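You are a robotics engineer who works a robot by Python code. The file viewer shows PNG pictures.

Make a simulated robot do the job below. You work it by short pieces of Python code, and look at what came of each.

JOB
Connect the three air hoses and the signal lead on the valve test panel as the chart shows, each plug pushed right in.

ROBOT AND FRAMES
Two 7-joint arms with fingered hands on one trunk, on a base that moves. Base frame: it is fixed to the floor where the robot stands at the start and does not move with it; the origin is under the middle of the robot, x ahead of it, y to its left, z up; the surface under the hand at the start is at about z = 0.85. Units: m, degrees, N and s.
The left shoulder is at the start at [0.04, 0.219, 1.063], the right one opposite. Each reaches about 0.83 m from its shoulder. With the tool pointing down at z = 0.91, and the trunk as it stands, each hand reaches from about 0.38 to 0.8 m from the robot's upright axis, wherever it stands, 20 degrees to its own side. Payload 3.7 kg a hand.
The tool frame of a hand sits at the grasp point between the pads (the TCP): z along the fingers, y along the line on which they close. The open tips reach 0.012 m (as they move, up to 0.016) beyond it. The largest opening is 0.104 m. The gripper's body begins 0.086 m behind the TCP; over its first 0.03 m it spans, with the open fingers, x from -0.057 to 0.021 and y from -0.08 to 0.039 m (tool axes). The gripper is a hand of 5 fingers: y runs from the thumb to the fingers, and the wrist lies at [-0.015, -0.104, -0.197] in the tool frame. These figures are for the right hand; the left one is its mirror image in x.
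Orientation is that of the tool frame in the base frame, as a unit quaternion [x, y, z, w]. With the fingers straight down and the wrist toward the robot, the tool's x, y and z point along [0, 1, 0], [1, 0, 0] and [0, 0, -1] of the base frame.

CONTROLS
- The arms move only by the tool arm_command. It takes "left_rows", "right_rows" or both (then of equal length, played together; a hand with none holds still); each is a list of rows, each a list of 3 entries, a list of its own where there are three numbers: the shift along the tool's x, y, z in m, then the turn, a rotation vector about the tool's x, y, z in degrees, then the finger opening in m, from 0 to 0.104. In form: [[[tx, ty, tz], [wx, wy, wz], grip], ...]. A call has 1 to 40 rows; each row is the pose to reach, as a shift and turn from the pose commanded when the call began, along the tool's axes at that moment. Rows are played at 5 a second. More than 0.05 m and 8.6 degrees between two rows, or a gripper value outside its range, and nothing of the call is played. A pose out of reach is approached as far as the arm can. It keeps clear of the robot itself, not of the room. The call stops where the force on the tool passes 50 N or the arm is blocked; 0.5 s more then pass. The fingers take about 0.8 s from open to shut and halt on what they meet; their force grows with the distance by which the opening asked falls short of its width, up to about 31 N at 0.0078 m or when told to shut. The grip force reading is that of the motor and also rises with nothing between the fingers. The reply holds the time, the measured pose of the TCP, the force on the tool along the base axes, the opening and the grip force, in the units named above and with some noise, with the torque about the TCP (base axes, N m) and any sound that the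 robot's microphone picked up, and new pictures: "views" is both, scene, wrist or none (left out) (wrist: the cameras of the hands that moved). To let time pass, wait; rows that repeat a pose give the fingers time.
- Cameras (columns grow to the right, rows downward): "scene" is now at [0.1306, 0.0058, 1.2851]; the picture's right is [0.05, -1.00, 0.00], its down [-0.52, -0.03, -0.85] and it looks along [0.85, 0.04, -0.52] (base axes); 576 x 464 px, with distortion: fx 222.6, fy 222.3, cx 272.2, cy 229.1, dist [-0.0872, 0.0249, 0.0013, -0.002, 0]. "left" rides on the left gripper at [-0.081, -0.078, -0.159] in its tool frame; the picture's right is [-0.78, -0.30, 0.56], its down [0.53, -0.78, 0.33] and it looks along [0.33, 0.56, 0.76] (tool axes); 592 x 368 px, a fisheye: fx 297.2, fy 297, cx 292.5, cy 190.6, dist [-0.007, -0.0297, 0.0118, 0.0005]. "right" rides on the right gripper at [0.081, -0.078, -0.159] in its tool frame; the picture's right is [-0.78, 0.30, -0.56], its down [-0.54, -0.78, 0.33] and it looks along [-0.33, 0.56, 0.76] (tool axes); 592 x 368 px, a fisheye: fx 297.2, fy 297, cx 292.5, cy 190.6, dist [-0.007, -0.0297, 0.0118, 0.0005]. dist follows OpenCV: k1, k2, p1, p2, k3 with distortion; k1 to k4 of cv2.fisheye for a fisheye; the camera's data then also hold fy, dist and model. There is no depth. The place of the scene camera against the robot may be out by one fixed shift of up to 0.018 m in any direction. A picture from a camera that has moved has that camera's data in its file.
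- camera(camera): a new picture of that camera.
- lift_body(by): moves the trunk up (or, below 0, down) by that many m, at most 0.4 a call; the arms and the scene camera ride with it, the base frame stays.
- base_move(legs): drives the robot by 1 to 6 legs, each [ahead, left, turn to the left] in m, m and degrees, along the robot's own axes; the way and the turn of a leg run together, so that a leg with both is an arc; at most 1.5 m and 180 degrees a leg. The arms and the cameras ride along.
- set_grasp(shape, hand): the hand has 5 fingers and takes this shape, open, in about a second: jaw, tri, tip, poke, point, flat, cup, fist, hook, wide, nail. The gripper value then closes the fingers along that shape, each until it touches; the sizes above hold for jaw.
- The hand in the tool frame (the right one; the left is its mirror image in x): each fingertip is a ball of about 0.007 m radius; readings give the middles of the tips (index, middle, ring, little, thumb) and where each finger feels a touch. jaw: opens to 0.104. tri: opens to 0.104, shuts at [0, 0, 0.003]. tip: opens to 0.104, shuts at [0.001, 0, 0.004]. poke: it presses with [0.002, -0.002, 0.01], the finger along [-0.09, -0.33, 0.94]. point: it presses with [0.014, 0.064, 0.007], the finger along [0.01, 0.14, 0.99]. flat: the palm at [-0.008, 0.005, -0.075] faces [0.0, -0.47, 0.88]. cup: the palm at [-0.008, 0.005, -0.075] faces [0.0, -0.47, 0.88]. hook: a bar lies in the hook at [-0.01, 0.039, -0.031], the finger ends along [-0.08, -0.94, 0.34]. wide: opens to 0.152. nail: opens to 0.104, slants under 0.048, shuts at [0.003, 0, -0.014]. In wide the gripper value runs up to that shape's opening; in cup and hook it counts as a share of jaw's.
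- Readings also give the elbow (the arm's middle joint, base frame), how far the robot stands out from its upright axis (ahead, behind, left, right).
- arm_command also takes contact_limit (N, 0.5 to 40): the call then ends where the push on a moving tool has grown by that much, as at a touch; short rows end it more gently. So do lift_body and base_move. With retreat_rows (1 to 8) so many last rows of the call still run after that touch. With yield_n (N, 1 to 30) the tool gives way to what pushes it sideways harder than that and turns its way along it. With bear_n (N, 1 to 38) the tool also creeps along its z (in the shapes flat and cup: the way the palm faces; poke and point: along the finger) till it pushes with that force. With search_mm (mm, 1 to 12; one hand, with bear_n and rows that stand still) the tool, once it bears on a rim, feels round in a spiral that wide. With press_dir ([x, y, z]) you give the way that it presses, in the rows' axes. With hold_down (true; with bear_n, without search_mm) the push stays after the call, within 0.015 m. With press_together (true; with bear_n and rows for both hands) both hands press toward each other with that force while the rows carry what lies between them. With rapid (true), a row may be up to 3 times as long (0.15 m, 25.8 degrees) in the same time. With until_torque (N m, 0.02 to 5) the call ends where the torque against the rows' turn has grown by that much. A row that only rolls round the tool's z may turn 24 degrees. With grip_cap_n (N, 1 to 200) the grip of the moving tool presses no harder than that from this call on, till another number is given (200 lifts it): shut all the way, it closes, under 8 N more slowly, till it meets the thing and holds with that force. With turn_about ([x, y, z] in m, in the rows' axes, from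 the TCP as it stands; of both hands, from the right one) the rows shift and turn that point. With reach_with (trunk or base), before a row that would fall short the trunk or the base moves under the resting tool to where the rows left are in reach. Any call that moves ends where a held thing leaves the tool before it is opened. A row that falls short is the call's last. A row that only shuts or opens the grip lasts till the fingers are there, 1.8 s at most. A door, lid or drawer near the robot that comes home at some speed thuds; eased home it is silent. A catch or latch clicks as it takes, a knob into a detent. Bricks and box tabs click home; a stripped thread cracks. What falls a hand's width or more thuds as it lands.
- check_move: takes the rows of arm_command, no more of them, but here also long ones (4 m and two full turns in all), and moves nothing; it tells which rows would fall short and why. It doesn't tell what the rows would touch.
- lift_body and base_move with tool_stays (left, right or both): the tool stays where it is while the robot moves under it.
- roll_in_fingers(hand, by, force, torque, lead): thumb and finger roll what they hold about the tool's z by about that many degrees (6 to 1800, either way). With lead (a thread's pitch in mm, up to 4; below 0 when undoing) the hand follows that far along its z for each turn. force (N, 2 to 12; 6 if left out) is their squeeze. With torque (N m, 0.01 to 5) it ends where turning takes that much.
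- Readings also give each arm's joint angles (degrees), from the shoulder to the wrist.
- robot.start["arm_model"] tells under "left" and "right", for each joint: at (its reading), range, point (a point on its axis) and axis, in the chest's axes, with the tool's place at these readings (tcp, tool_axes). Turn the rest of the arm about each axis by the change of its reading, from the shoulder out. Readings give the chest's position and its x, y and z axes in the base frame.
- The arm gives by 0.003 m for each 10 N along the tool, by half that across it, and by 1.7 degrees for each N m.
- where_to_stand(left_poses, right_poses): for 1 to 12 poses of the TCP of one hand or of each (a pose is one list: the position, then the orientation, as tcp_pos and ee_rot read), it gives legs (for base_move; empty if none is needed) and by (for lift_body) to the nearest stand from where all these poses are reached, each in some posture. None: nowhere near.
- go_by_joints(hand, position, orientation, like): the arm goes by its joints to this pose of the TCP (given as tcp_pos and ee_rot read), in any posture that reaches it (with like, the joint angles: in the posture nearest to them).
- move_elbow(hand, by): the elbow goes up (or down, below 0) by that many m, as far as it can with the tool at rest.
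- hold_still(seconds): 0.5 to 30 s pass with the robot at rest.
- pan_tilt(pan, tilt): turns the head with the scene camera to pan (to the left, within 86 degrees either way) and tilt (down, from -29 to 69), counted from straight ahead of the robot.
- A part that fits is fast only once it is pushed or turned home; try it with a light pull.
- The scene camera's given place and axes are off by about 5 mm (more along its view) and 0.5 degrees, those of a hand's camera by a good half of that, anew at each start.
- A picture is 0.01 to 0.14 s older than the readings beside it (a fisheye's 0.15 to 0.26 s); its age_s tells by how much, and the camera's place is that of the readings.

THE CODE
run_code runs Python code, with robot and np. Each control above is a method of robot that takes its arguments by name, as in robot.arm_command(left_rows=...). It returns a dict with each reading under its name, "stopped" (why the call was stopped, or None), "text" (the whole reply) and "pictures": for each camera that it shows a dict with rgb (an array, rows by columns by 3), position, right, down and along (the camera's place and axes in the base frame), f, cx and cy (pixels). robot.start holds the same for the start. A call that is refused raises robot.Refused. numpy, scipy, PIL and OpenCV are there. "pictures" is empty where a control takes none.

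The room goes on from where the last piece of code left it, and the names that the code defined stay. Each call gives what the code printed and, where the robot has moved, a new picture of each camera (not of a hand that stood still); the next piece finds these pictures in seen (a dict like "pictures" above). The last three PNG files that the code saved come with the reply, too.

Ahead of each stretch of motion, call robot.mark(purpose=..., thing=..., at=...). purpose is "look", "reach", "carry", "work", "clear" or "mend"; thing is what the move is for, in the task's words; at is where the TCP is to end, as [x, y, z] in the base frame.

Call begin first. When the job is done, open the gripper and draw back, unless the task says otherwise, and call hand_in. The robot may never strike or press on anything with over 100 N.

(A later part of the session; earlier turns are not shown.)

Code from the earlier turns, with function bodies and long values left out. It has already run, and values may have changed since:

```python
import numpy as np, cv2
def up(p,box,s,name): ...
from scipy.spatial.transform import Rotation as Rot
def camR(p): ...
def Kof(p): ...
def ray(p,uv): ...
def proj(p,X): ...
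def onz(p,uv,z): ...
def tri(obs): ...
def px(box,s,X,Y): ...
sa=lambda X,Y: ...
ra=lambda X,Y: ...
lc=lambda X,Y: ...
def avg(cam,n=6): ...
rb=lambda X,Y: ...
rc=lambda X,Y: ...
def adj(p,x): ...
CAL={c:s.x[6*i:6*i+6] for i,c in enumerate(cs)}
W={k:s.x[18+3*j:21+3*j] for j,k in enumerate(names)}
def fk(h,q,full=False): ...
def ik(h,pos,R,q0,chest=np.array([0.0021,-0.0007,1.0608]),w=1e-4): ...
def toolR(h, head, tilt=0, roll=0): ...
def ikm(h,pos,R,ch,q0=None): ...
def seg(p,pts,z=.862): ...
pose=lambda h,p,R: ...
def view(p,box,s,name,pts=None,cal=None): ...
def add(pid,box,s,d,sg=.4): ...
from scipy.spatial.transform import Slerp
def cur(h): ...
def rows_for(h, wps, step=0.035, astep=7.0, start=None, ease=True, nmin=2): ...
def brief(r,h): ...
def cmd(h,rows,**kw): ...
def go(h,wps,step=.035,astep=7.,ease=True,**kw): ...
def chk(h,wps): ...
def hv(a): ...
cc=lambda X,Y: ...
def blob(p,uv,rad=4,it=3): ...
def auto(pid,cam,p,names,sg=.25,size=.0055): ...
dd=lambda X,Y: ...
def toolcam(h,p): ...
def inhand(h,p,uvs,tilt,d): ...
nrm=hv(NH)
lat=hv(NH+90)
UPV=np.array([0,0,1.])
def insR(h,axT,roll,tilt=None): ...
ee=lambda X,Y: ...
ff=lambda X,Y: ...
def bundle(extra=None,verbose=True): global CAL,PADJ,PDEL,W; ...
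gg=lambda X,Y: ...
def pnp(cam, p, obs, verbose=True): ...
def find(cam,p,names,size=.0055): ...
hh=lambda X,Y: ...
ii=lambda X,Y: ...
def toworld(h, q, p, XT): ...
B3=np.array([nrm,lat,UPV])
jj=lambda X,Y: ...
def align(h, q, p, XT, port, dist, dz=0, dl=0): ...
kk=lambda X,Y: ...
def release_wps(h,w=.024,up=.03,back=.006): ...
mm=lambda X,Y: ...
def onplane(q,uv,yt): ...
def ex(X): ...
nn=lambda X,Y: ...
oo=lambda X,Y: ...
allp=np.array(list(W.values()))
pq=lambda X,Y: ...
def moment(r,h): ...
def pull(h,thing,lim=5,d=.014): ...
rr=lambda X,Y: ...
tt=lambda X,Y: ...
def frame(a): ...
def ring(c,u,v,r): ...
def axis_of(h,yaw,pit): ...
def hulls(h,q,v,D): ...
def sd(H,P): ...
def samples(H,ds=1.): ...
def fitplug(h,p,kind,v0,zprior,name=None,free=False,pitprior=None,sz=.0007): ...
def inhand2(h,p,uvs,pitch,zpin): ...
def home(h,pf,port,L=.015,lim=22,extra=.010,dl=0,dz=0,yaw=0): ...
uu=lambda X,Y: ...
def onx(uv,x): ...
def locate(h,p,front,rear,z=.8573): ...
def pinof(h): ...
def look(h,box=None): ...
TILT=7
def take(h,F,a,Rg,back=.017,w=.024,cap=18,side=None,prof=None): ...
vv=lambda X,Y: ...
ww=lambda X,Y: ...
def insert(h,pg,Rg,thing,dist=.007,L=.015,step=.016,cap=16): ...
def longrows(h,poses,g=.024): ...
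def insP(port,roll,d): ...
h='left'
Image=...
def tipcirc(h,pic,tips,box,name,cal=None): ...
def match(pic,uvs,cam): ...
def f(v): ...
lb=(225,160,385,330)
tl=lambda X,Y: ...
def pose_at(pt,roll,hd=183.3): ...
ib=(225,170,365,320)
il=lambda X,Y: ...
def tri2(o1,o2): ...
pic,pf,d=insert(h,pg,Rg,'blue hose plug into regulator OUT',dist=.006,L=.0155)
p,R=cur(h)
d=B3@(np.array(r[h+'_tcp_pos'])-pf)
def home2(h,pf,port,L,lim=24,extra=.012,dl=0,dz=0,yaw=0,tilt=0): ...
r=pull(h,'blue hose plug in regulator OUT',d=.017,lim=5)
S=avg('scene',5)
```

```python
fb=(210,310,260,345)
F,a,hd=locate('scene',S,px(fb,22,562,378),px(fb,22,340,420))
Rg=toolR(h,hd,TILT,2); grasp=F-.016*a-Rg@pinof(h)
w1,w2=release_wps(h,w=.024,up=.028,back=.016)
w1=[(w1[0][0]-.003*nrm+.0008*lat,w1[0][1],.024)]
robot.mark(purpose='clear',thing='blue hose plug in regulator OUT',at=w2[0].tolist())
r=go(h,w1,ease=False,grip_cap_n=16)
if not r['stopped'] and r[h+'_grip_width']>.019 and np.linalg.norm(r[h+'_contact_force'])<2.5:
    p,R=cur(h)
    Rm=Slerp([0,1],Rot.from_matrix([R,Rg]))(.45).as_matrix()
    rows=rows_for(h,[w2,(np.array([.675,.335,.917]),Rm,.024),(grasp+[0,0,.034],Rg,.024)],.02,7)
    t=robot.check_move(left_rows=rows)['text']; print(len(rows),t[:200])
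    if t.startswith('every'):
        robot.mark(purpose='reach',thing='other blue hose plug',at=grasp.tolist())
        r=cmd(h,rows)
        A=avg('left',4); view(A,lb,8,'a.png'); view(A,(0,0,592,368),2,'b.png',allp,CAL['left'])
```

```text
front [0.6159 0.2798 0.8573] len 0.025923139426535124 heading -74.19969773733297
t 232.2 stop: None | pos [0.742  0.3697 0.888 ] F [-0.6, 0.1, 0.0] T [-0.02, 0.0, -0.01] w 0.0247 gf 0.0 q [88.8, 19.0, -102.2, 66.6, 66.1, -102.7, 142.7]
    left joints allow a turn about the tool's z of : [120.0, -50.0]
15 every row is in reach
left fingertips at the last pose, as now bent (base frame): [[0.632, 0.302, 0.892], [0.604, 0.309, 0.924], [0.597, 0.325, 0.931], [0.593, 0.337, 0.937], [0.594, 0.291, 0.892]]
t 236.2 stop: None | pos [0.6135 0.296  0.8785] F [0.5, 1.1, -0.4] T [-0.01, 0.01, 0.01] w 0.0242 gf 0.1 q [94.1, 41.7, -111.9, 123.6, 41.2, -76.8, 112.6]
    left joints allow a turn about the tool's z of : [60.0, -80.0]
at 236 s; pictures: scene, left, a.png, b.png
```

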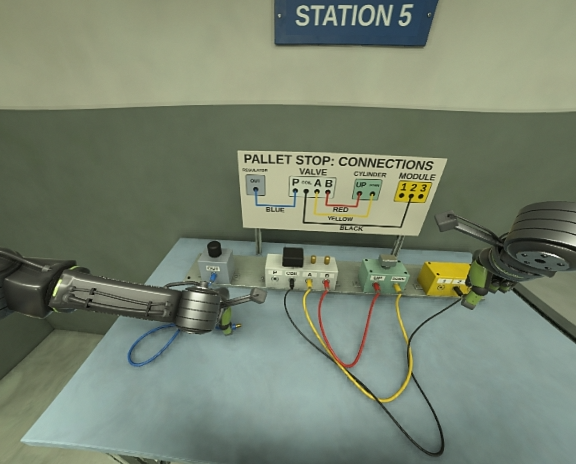

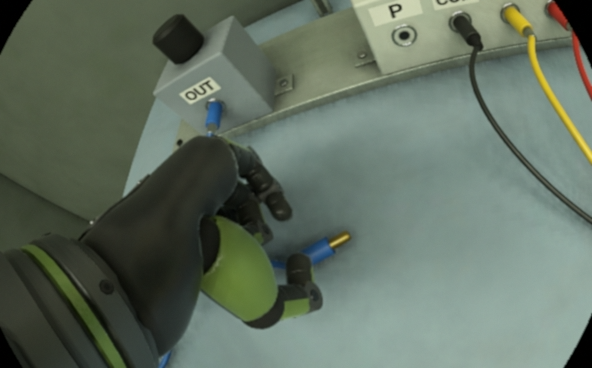

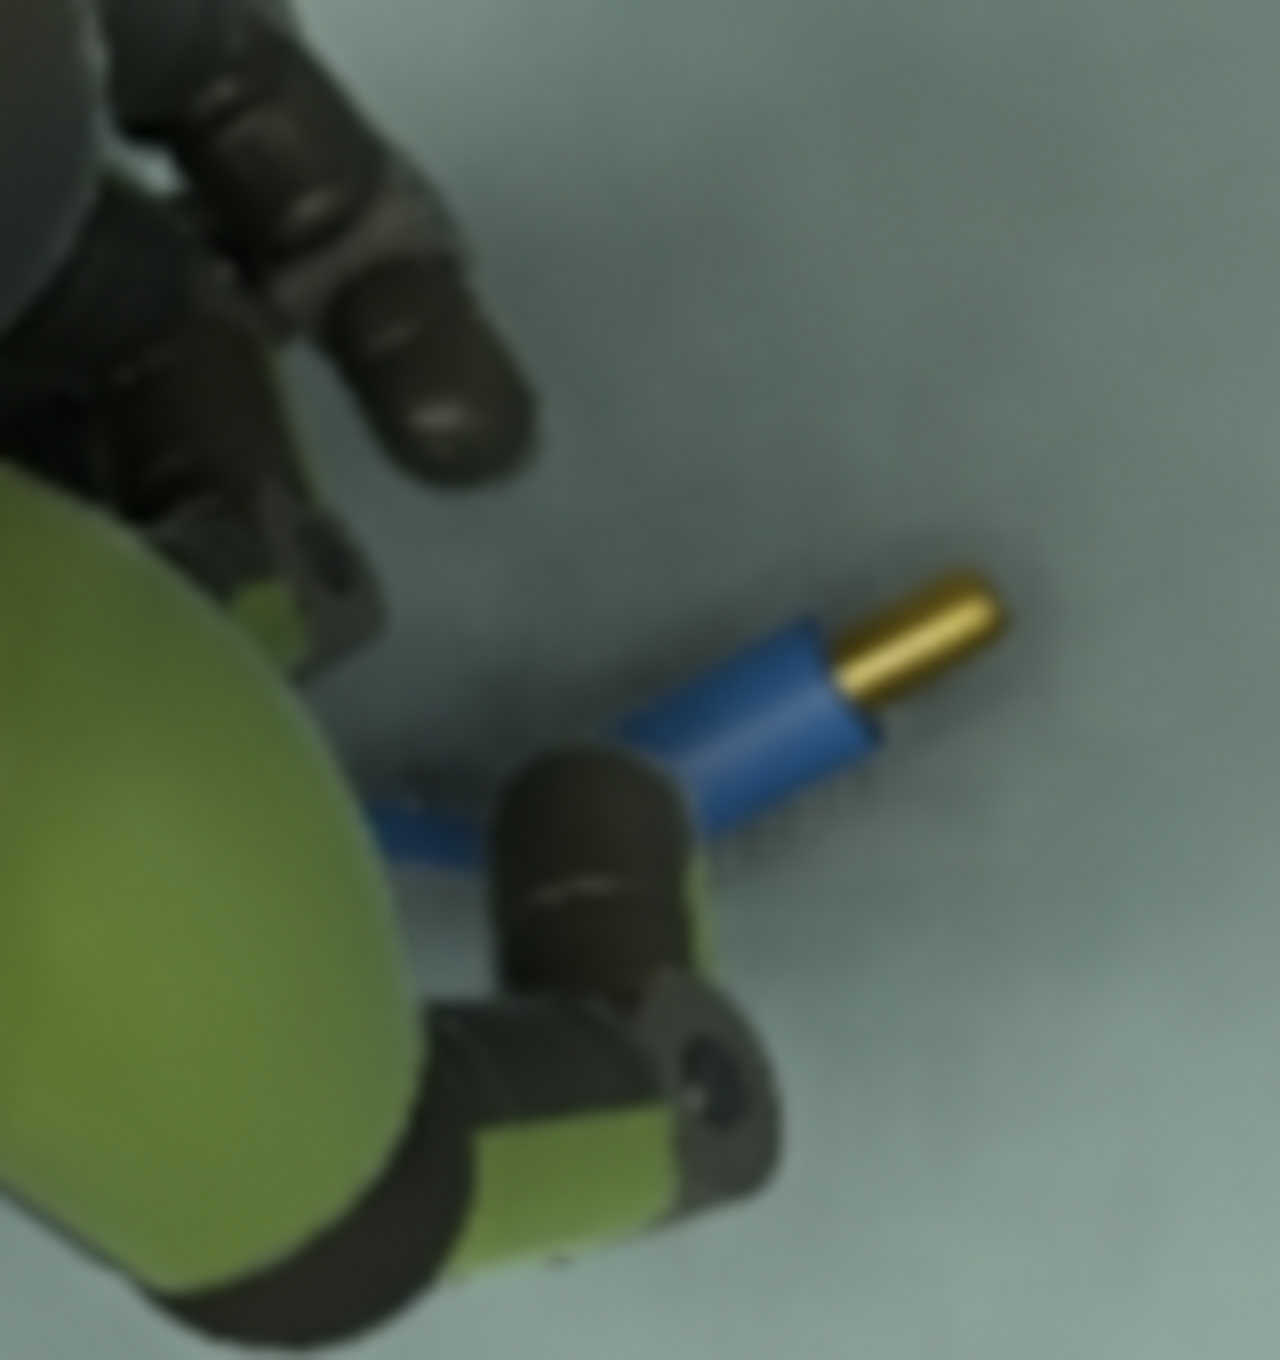

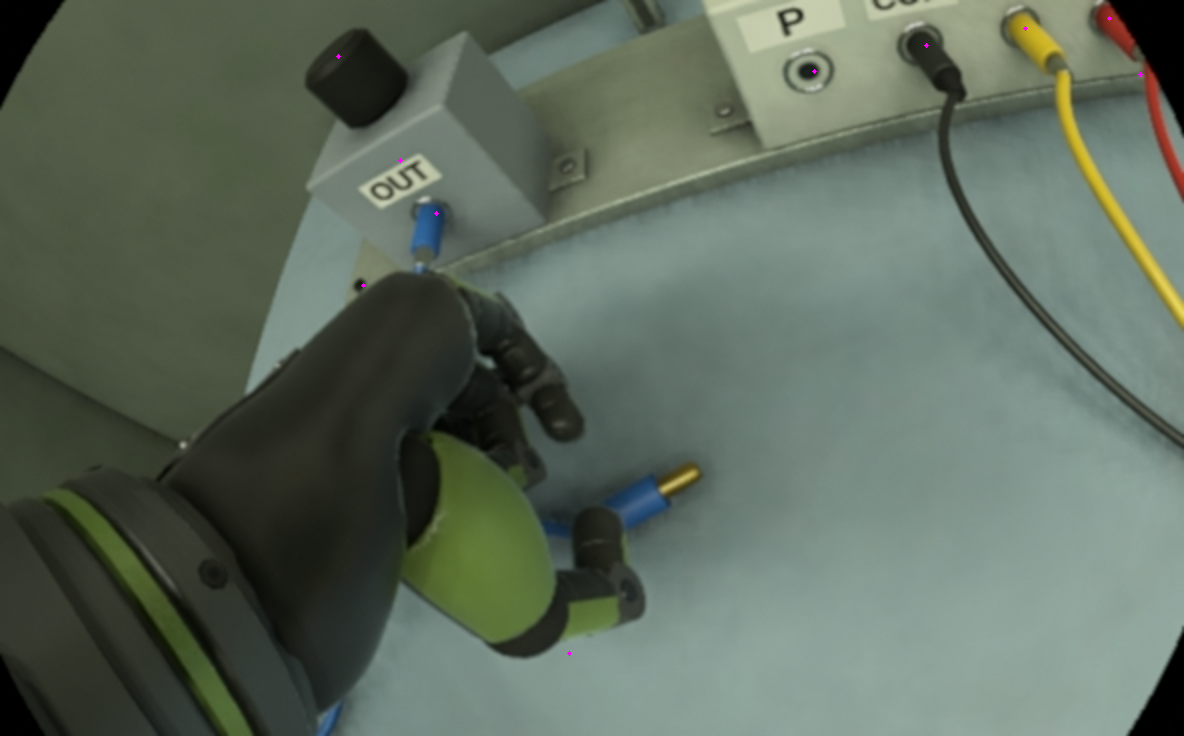

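```python
AH=A
F,a,hd=locate(h,A,tl(847,678),tl(610,808)); Ft,_,_=locate(h,A,tl(995,594),tl(847,678))
Rg=toolR(h,hd,TILT,1)
pic=take(h,F,a,Rg,back=.0175,w=.024,cap=16)
A=avg('left',4); view(A,ib,8,'a.png')
```

```text
front [0.6159 0.2817 0.8573] len 0.024982716759984314 heading -71.59866274635435
front [0.6206 0.2674 0.8573] len 0.015093079382728062 heading -71.55867720473424
t 238.4 stop: stopped in row 7 (left hand): the force on the tool changed by as much as was asked; the commanded pose now lies on the row's line, as far along as the tool got | pos [0.6118 0.3018 0.8439] F [-0.2, -0.4, 0.7] T [0.02, 0.05, 0.01] w 0.0242 gf 0.0 q [90.2, 41.0, -114.0, 121.7, 36.8, -75.9, 116.1]
    left_touch : [None, None, None, None, [0.0015, -0.0216, -0.0073]]
    left joints allow a turn about the tool's z of : [70.0, -80.0]
    stopped in row 7 (left hand) : the force on the tool changed by as much as was asked; the commanded pose now lies on the row's line, as far along as the tool got
pinch at [0.6109 0.3002 0.8587] aim [0.6103 0.2983 0.8573]
t 239.9 stop: None | pos [0.6113 0.3019 0.8437] F [-0.4, -0.1, -0.2] T [0.0, 0.03, 0.0] w 0.0085 gf 16.4 q [90.2, 41.0, -114.0, 121.8, 36.6, -76.0, 116.2]
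    left_mean force : [-0.16, 0.03, 0.38]
    left_touch : [[-0.0033, 0.0063, -0.0137], None, None, None, [-0.0024, -0.0069, -0.0156]]
    right_mean force : [-0.09, -0.02, 0.05]
    left joints allow a turn about the tool's z of : [70.0, -80.0]
[[-0.0029, 0.0104, -0.0141], [0.0081, -0.0044, -0.0529], [0.0246, -0.0065, -0.0615], [0.0366, -0.0072, -0.0674], [-0.0021, -0.0126, -0.0159]]
at 240 s; pictures: scene, left, a.png
```

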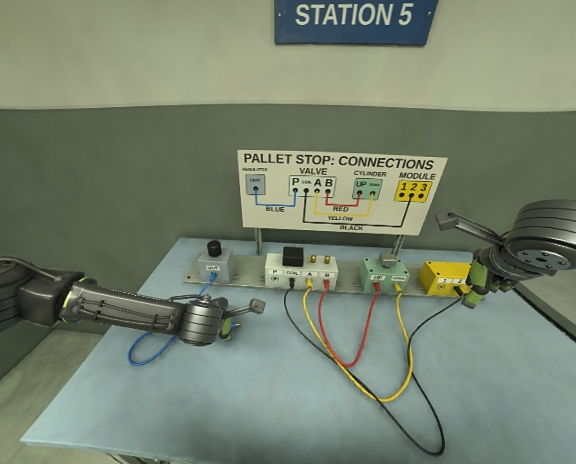

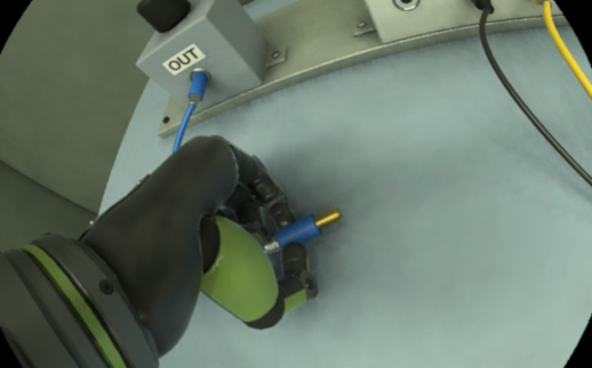

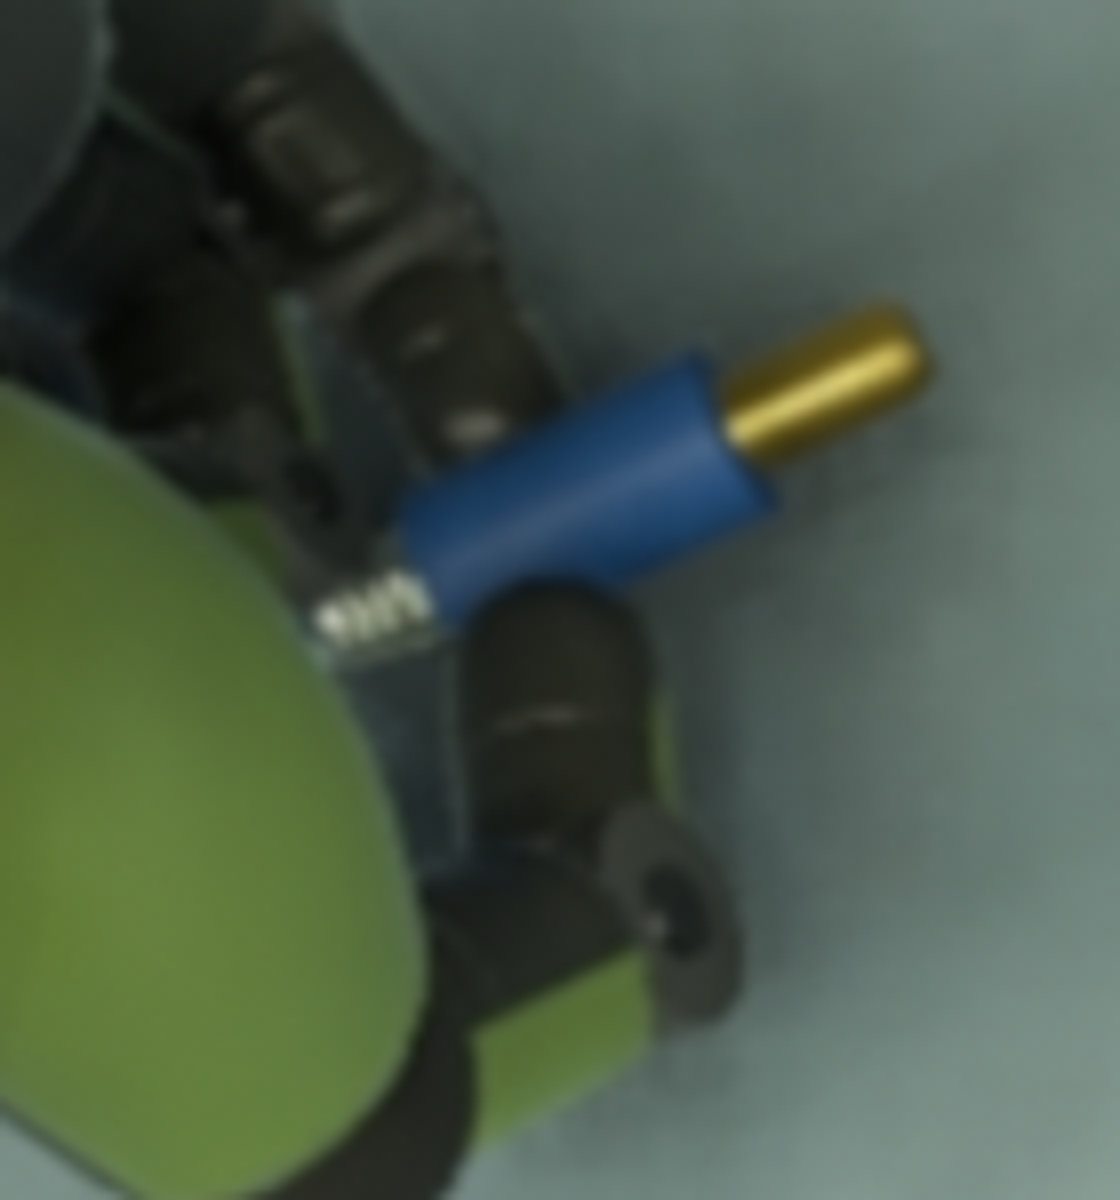

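```python
S0=S; S=avg('scene',8); view(S,fb,22,'a.png')
for pitch in (10,7,3,0):
    XT=inhand2(h,A,[il(920,332),il(738,426),il(428,570)],pitch,-.0147)
    Xw=toworld(h,adj(A,CAL['left']),A,XT); print(pitch,Xw[0].round(4),((proj(adj(S,CAL['scene']),Xw[:2])-np.array(fb[:2])+.5)*22).round())
print('before',((proj(adj(S0,CAL['scene']),np.array([Ft,F]))-np.array(fb[:2])+.5)*22).round(),'seen tip (695,355) front (562,378)')
view(A,(130,30,290,170),8,'b.png')
```

```text
[[-0.0372  0.0004 -0.0087]
 [-0.0219  0.0003 -0.0114]
 [ 0.0048  0.0011 -0.0161]] yaw -0.9 [0.0155 0.0271]
10 [0.6239 0.2669 0.8579] [[679. 292.]
 [548. 318.]]
[[-0.0377 -0.0005 -0.0104]
 [-0.0223 -0.0002 -0.0123]
 [ 0.005   0.0013 -0.0157]] yaw -2.4 [0.0155 0.0276]
7 [0.623  0.2663 0.8597] [[682. 289.]
 [550. 316.]]
[[-0.0384 -0.0018 -0.0128]
 [-0.0229 -0.0009 -0.0137]
 [ 0.0053  0.0016 -0.0151]] yaw -4.4 [0.0156 0.0283]
3 [0.6219 0.2656 0.8621] [[685. 285.]
 [553. 314.]]
[[-0.0389 -0.0027 -0.0147]
 [-0.0233 -0.0014 -0.0147]
 [ 0.0056  0.0019 -0.0147]] yaw -5.9 [0.0157 0.029 ]
0 [0.621 0.265 0.864] [[688. 282.]
 [555. 312.]]
before [[673. 349.]
 [546. 378.]] seen tip (695,355) front (562,378)
at 240 s; pictures: a.png, b.png
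```

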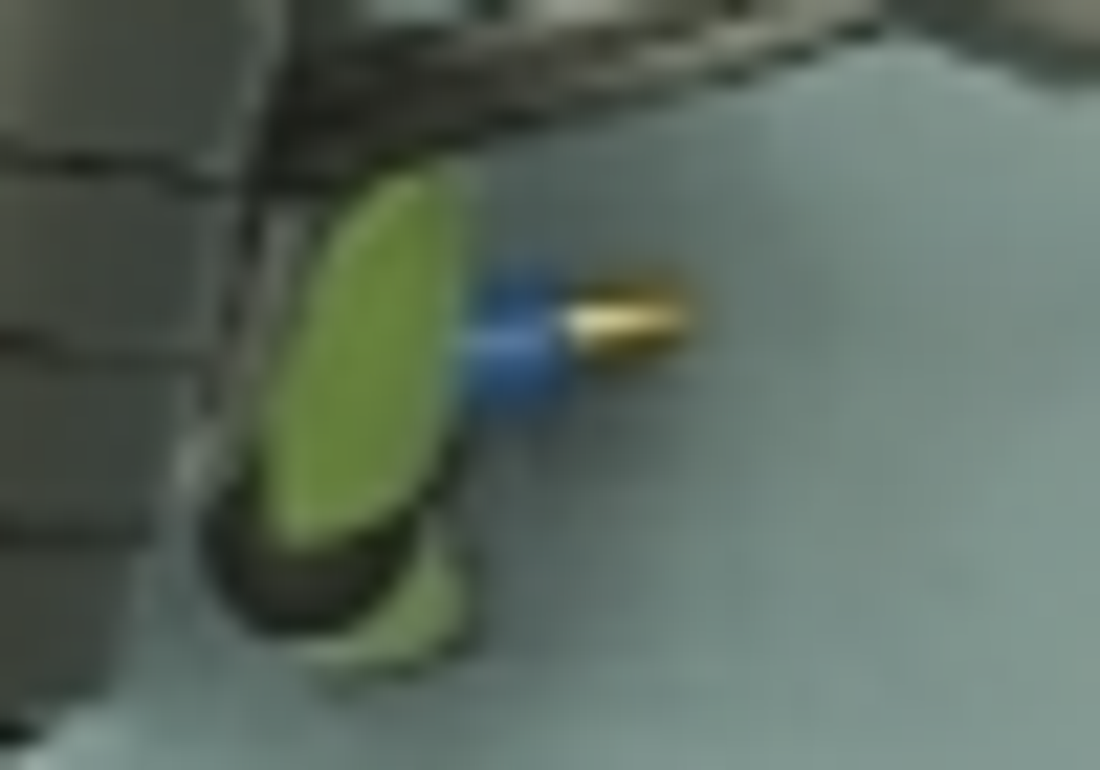

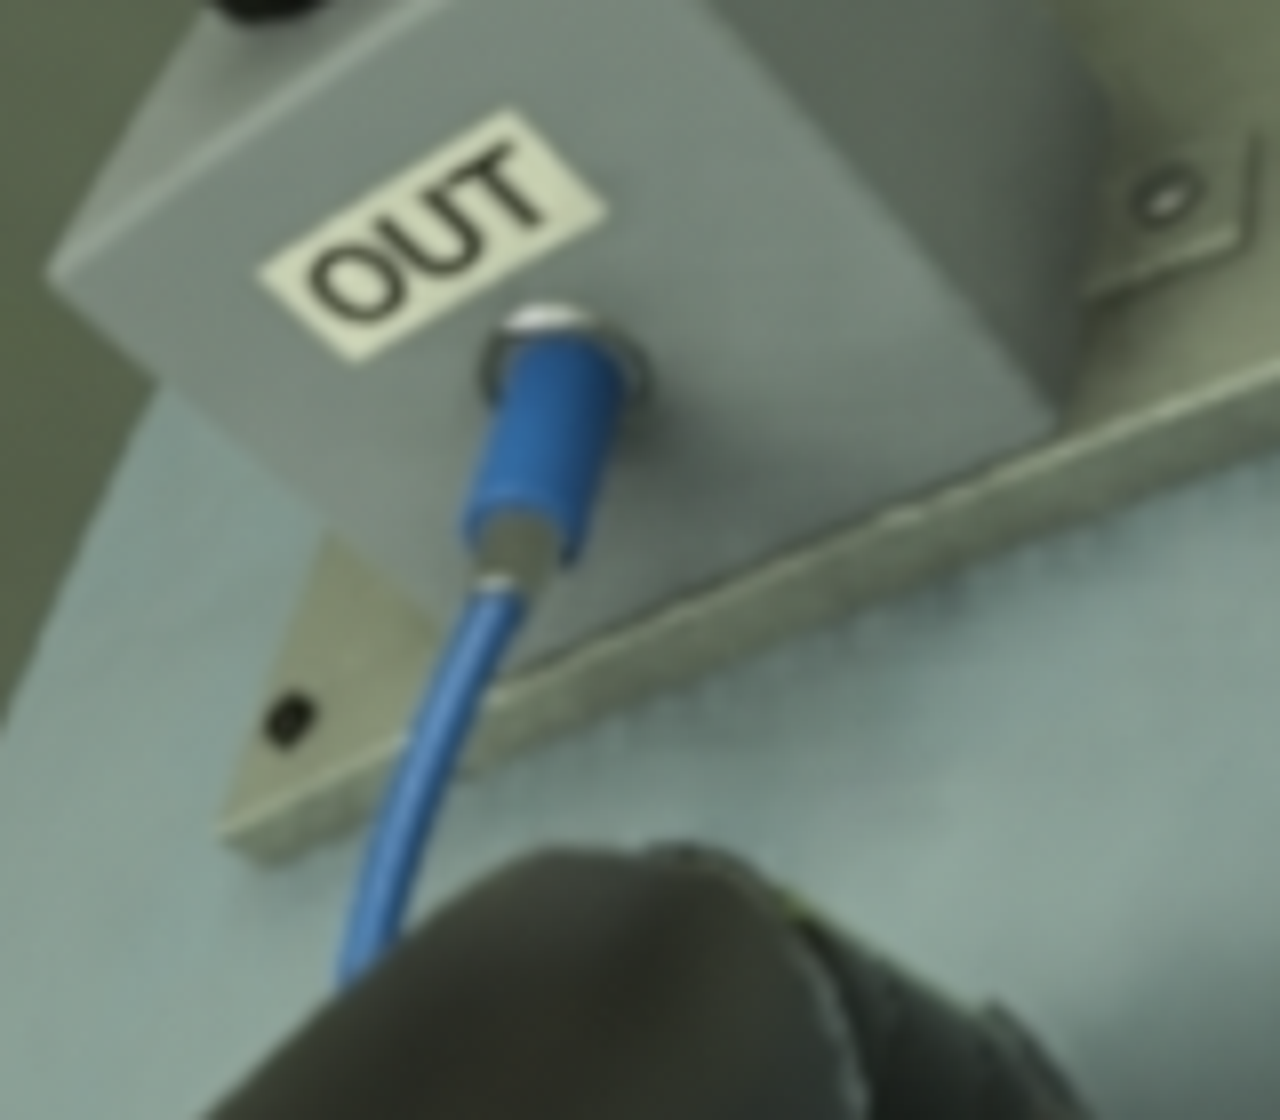

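```python
XT=inhand2(h,A,[il(920,332),il(738,426),il(428,570)],7,-.0147)
axT=(XT[0]-XT[-1])/np.linalg.norm(XT[0]-XT[-1]); tipT=XT[0]
Ri=insR(h,axT,19); pre=W['P']-.056*nrm-Ri@tipT
p,R=cur(h)
robot.mark(purpose='carry',thing='blue hose plug to valve port P',at=(W['P']-.006*nrm-Ri@tipT).tolist())
sl=Slerp([0,1],Rot.from_matrix([R,Ri]))
wps=[(p+[0,-.003,.02],sl(.04).as_matrix(),0),(np.array([.625,.235,.886]),sl(.55).as_matrix(),0),(pre,Ri,0)]
rows=rows_for(h,wps,.014,7); t=robot.check_move(left_rows=rows)['text']; print(len(rows),t[:200])
if t.startswith('every'):
    r=cmd(h,rows,grip_cap_n=16)
    A,Sx,b=look(h)
```

```text
[[-0.0377 -0.0005 -0.0104]
 [-0.0223 -0.0002 -0.0123]
 [ 0.005   0.0013 -0.0157]] yaw -2.4 [0.0155 0.0276]
14 every row is in reach
left fingertips at the last pose, as now bent (base frame): [[0.658, 0.194, 0.898], [0.643, 0.193, 0.938], [0.625, 0.193, 0.945], [0.613, 0.193, 0.95], [0.656, 0.173, 0.908]]
t 243.2 stop: None | pos [0.6576 0.179  0.8882] F [0.6, 0.4, -1.0] T [-0.02, 0.03, -0.03] w 0.0081 gf 15.9 q [85.8, 10.3, -91.7, 81.0, 75.6, -102.2, 162.8]
    left_touch : [[-0.0032, 0.0065, -0.014], None, None, None, [-0.0015, -0.0074, -0.0147]]
    left joints allow a turn about the tool's z of : [360.0, -20.0]
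scene box (229, 251, 319, 341)
at 244 s; pictures: scene, left, a.png, b.png, c.png
```

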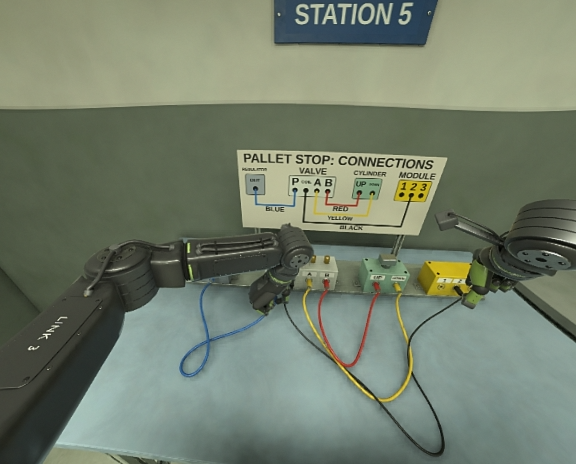

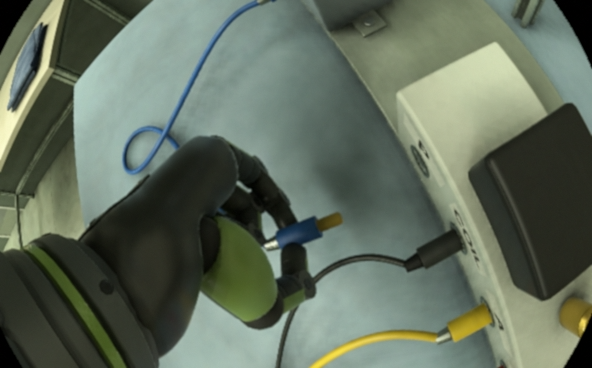

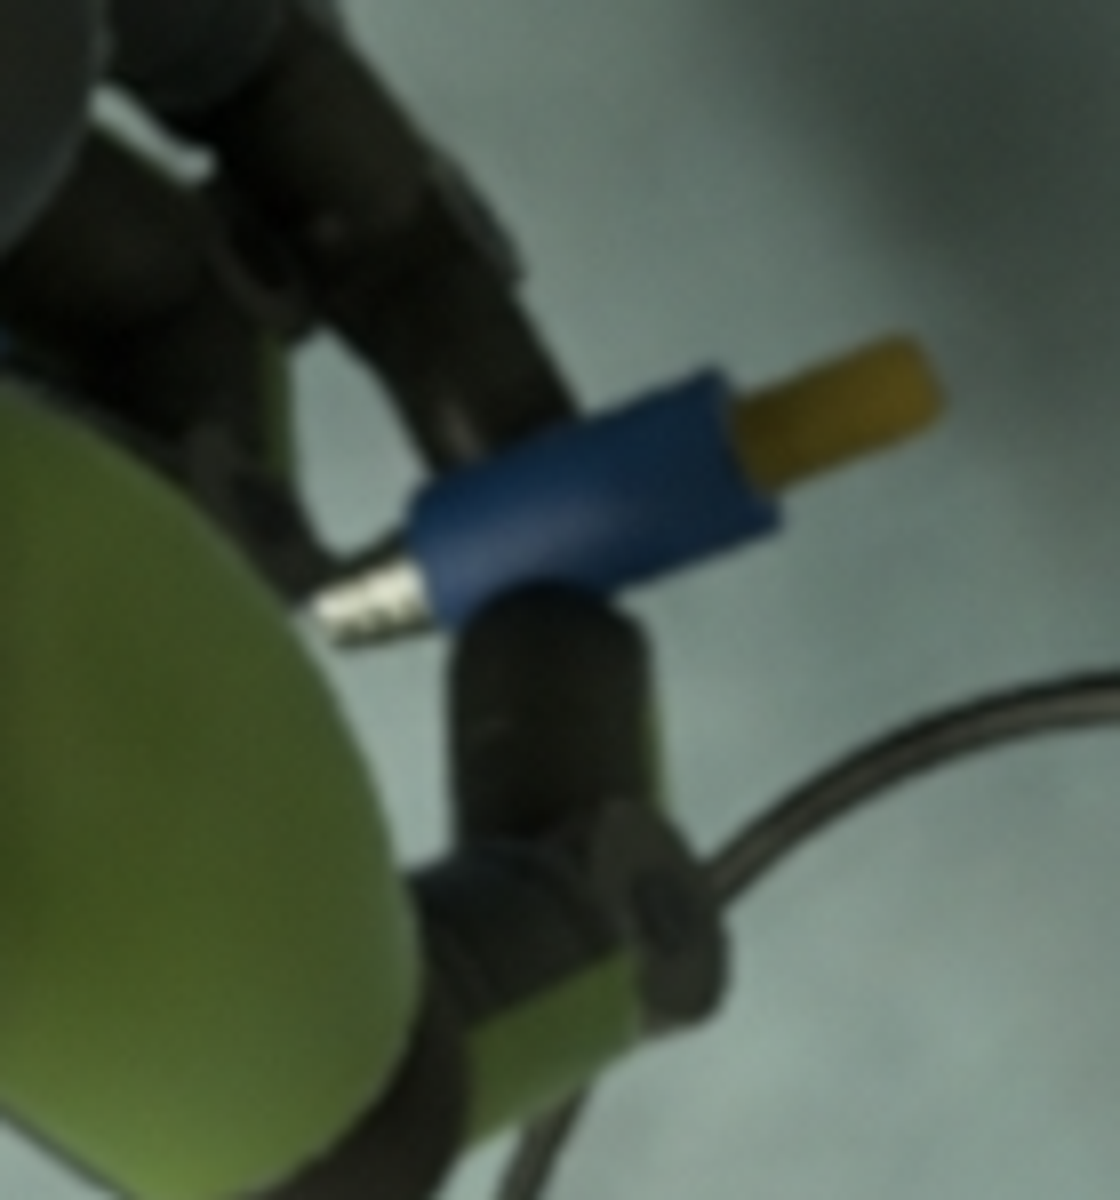

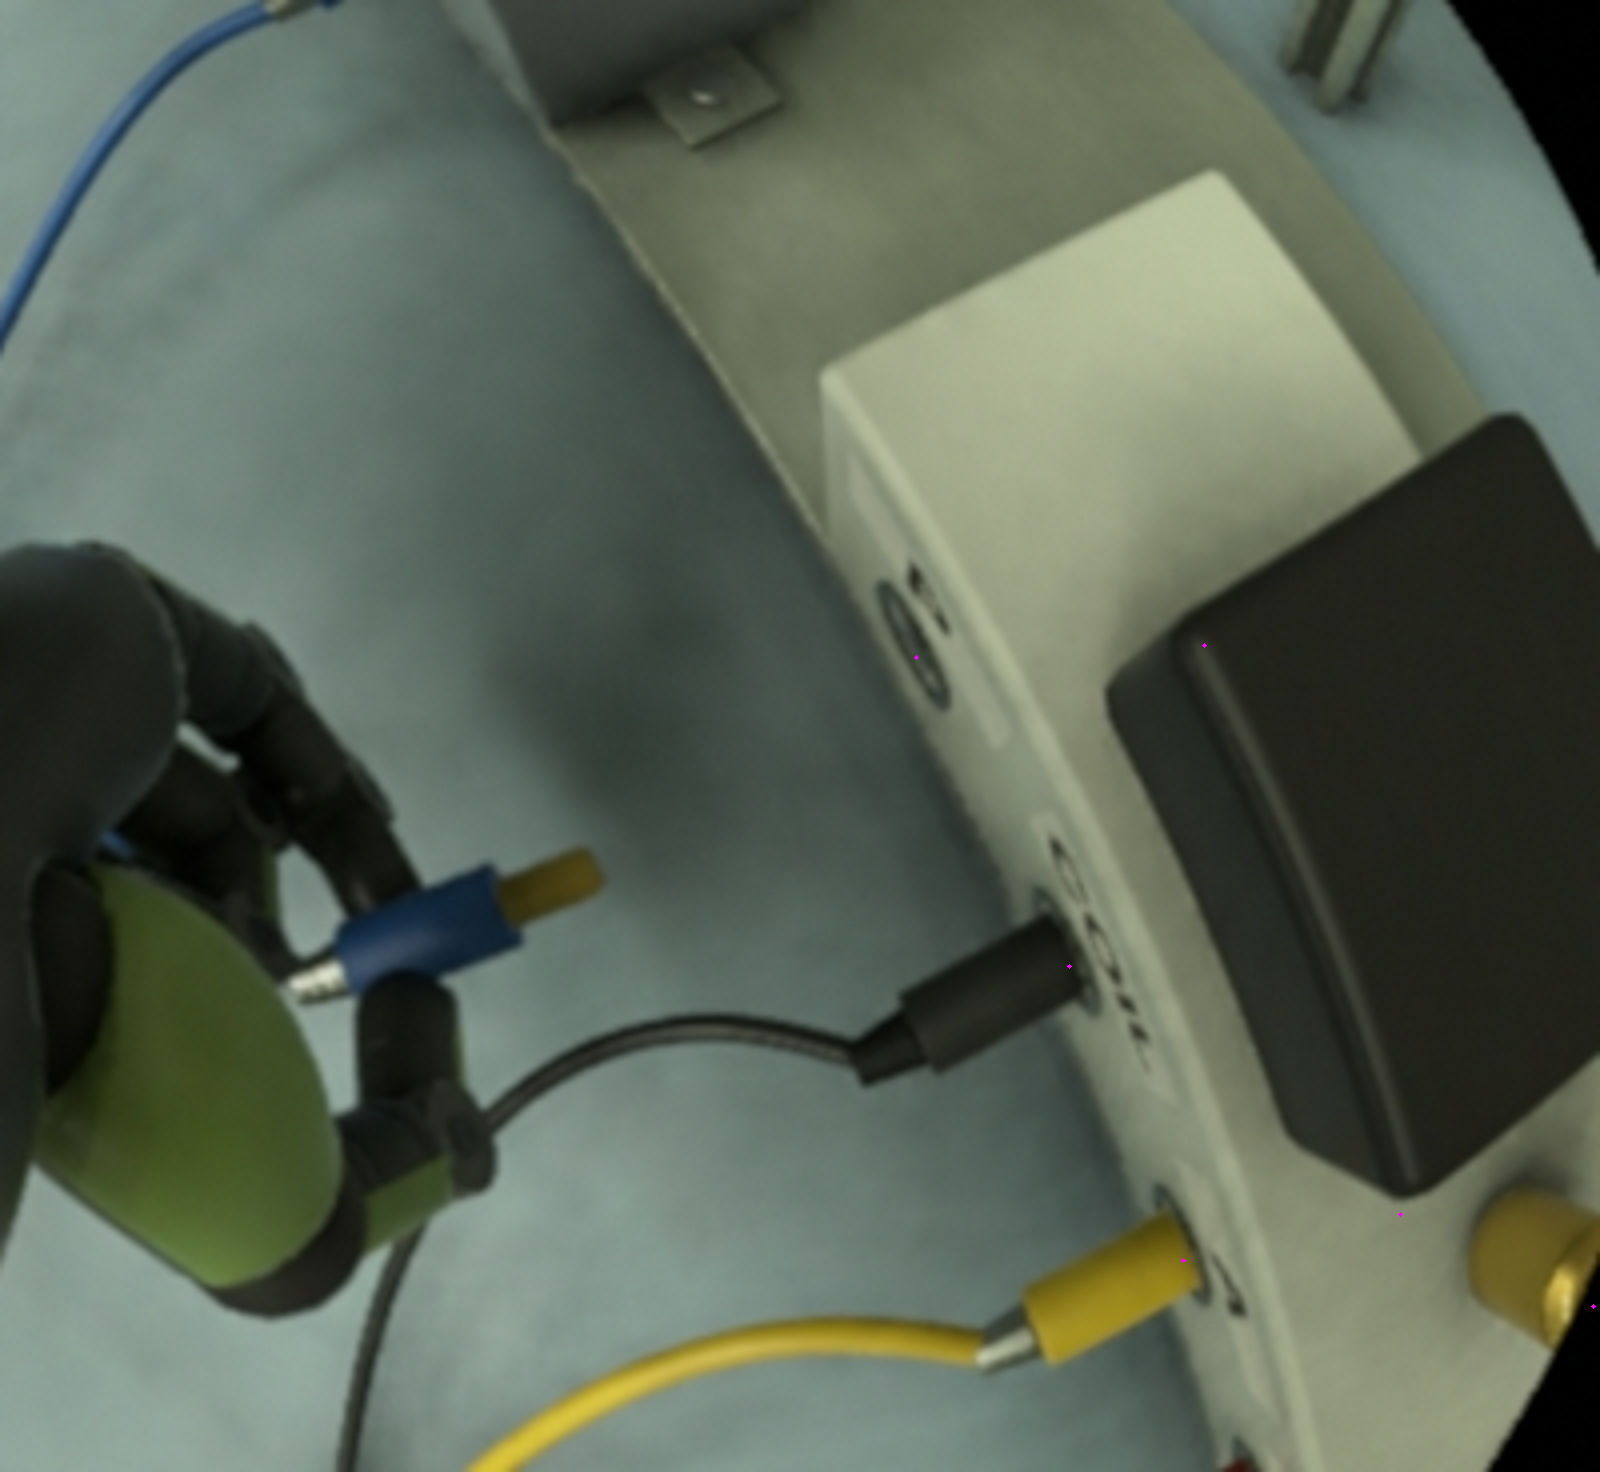

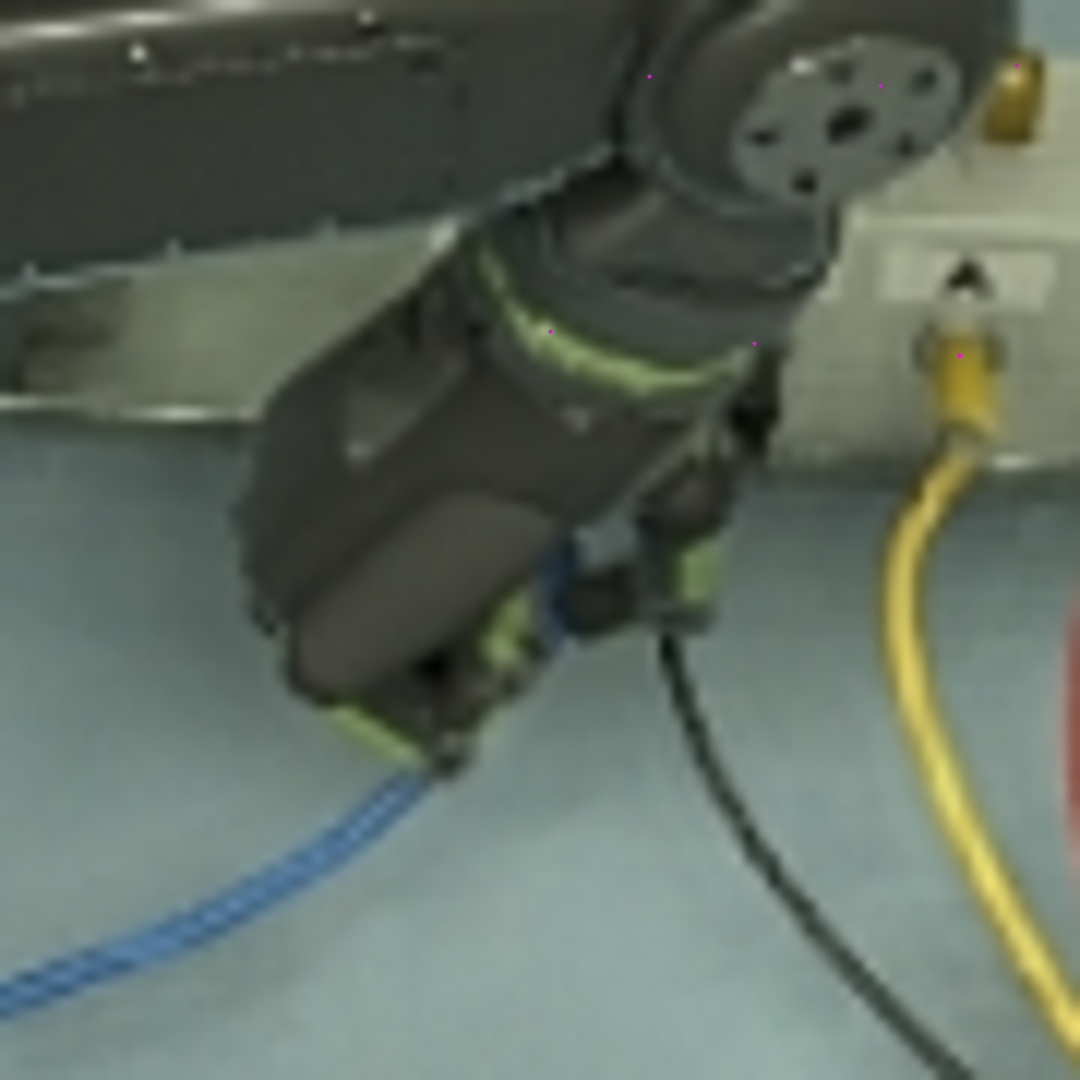

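```python
A=avg('left',8); A2=dict(A); A2['rgb']=np.clip(255*(np.array(A['rgb'])/255.)**.7,0,255).astype(np.uint8)
import cv2
q=adj(A,CAL['left']); ims=[]; BX={}
for k in ('P','COIL','A'):
    u=proj(q,W[k])[0]; bx_=(int(u[0])-16,int(u[1])-26,int(u[0])+16,int(u[1])+22); BX[k]=bx_
    im=cv2.resize(np.array(A2['rgb'])[bx_[1]:bx_[3],bx_[0]:bx_[2]],None,fx=15,fy=15,interpolation=cv2.INTER_CUBIC)
    th=np.linspace(0,2*np.pi,60)[:,None]; U=(proj(q,W[k]+.011*(np.cos(th)*lat+np.sin(th)*UPV))-np.array(bx_[:2])+.5)*15-.5
    for uu in U[::3]: cv2.circle(im,(int(uu[0]),int(uu[1])),1,(255,0,255),-1)
    c_=(u-np.array(bx_[:2])+.5)*15-.5; cv2.circle(im,(int(c_[0]),int(c_[1])),2,(255,0,0),-1); print(k,c_.round(),U[U[:,1].argmin()].round(),U[U[:,1].argmax()].round())
    ims.append(im)
Image.fromarray(np.hstack(ims)).save('a.png')
pb=(260,195,350,275); view(A2,pb,14,'b.png')
```

```text
P [258. 409.] [132. 155.] [386. 664.]
COIL [249. 399.] [133. 140.] [366. 655.]
A [258. 404.] [162. 166.] [350. 642.]
at 247 s; pictures: a.png, b.png
```

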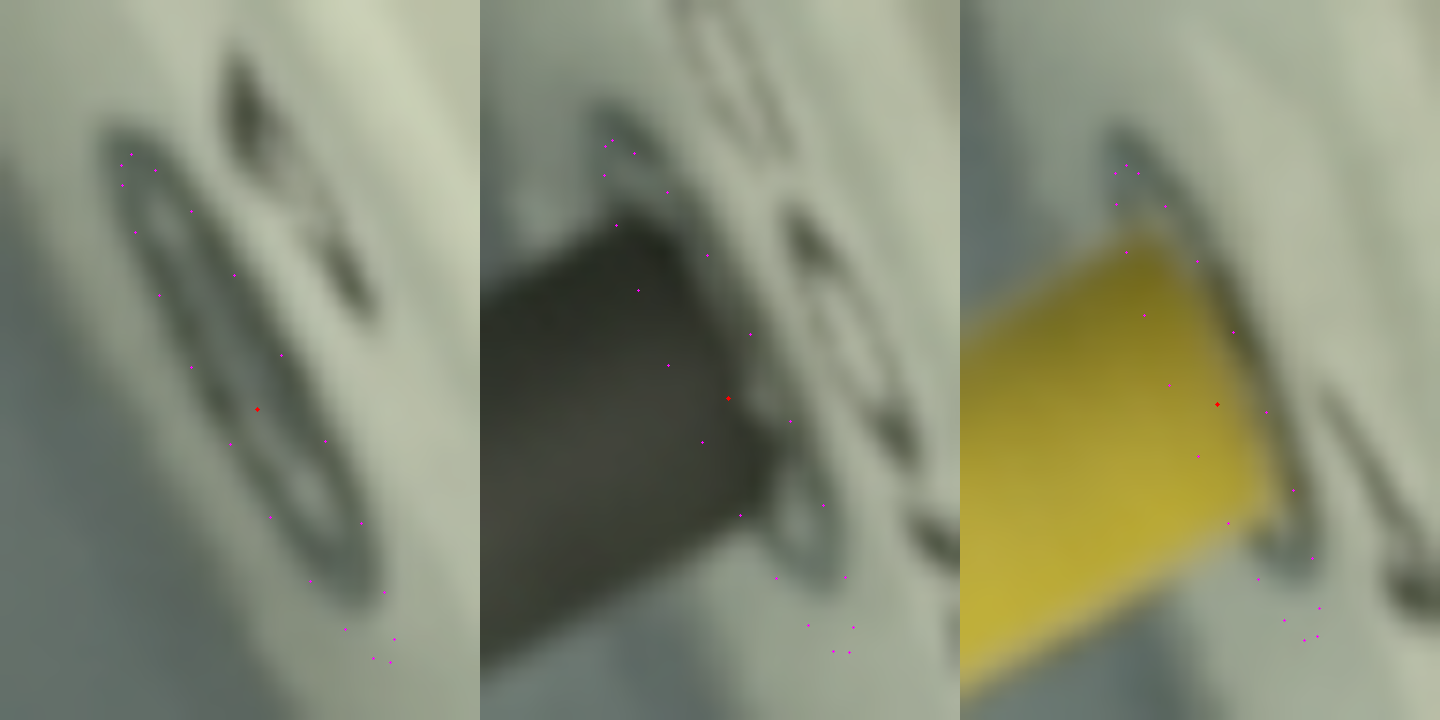

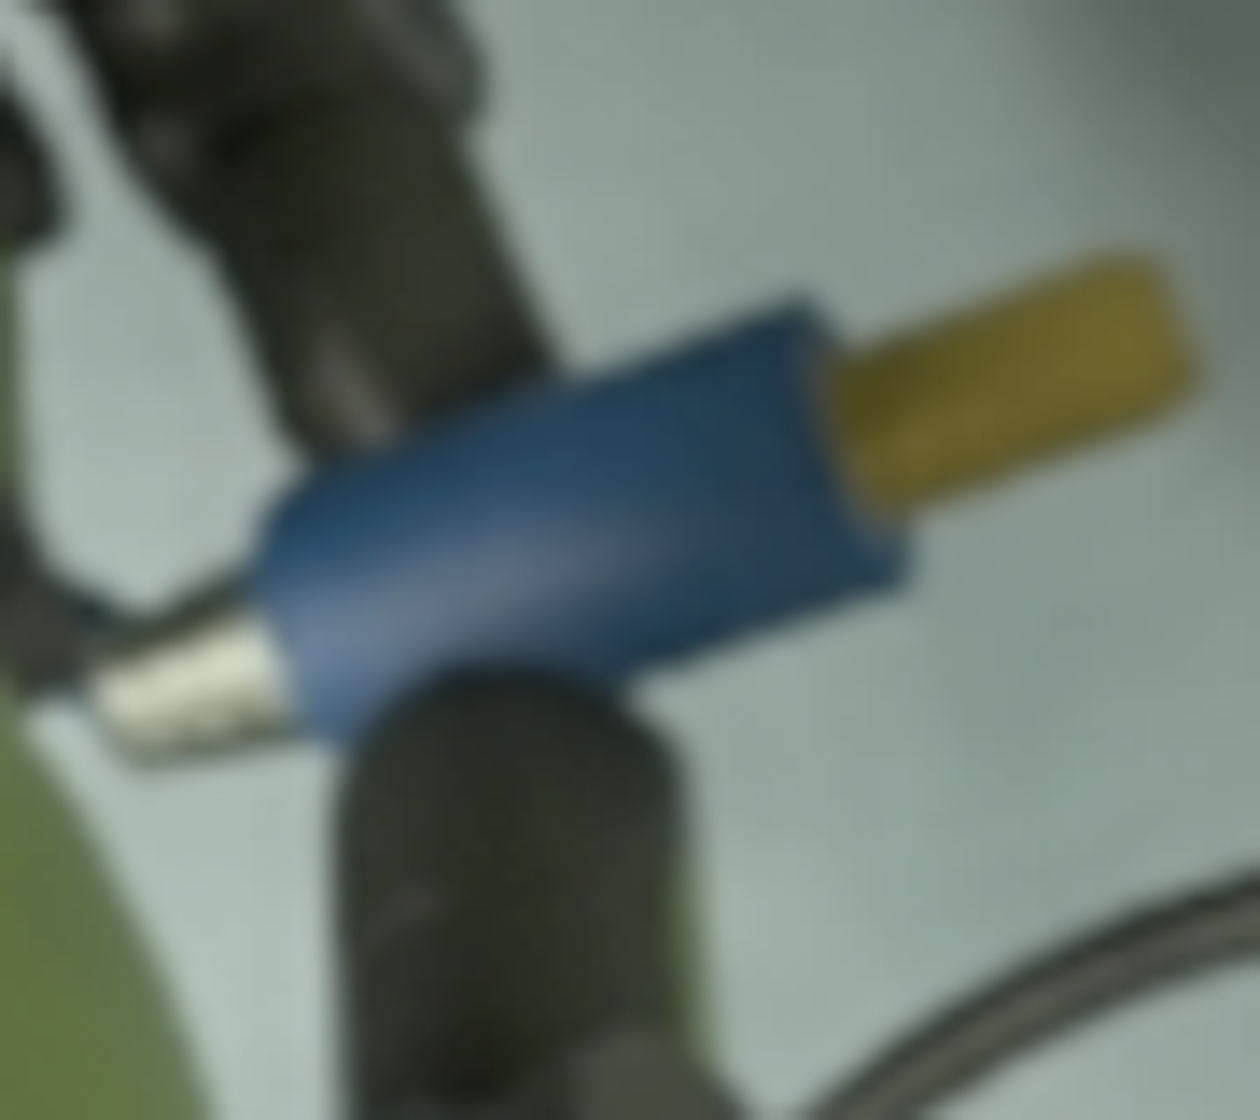

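```python
q=pnp(h,A,{'P':px(BX['P'],15,239,367),'COIL':px(BX['COIL'],15,238,350),'A':px(BX['A'],15,250,351)})
print('cam shift',np.round(1000*B3@(q['position']-adj(A,CAL[h])['position']),1))
X=inhand2(h,A,[px(pb,14,1178,315),px(pb,14,858,437),px(pb,14,314,642)],7,-.0145)
pg,Rg=align(h,q,A,X,'P',.008,dz=.0004,dl=-.0003)
t=robot.check_move(left_rows=longrows(h,[(pg,Rg),(pg+.035*nrm,Rg)],0))['text']; print(t[:200])
if t.startswith('every'):
    robot.mark(purpose='work',thing='blue hose plug into valve port P',at=(pg+.0235*nrm).tolist())
    r=go(h,[(pg,Rg,0)],step=.014,astep=5,grip_cap_n=16); p,R=cur(h); print('off aim',np.round(1000*B3@(p-pg),1)); pf=pg+.008*nrm
    AP=A; qP=q
    A=avg('left',5); A2=dict(A); A2['rgb']=np.clip(255*(np.array(A['rgb'])/255.)**.7,0,255).astype(np.uint8)
    view(A2,pb,14,'a.png'); view(A,(192,0,592,368),4,'b.png',allp,CAL[h])
```

```text
pnp [ 0.   1.2 -0.9] [-0.12  0.08  0.18] rms px 0.12
cam shift [-0.3 -1.2  0.7]
[[-0.0384 -0.0051 -0.0102]
 [-0.0239 -0.0031 -0.0119]
 [ 0.0025  0.0004 -0.0152]] yaw -7.7 [0.0148 0.0268]
tip now [-54.7  -8.6   2.8] axis [-5.5  1.7]
every row is in reach
left fingertips at the last pose, as now bent (base frame): [[0.74, 0.195, 0.897], [0.723, 0.197, 0.942], [0.706, 0.195, 0.949], [0.694, 0.194, 0.953], [0.741, 0.174, 0.906]]
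t 249.1 stop: None | pos [0.7025 0.1827 0.8862] F [-1.0, 0.9, -0.6] T [-0.02, -0.03, 0.0] w 0.0075 gf 15.8 q [85.5, 5.4, -90.8, 64.5, 75.4, -101.4, 156.4]
    left_touch : [[-0.0046, 0.006, -0.0137], None, None, None, [-0.0057, -0.0084, -0.0151]]
    left joints allow a turn about the tool's z of : [260.0, -40.0]
off aim [-1.7  1.  -0.6]
at 250 s; pictures: scene, left, a.png, b.png
```

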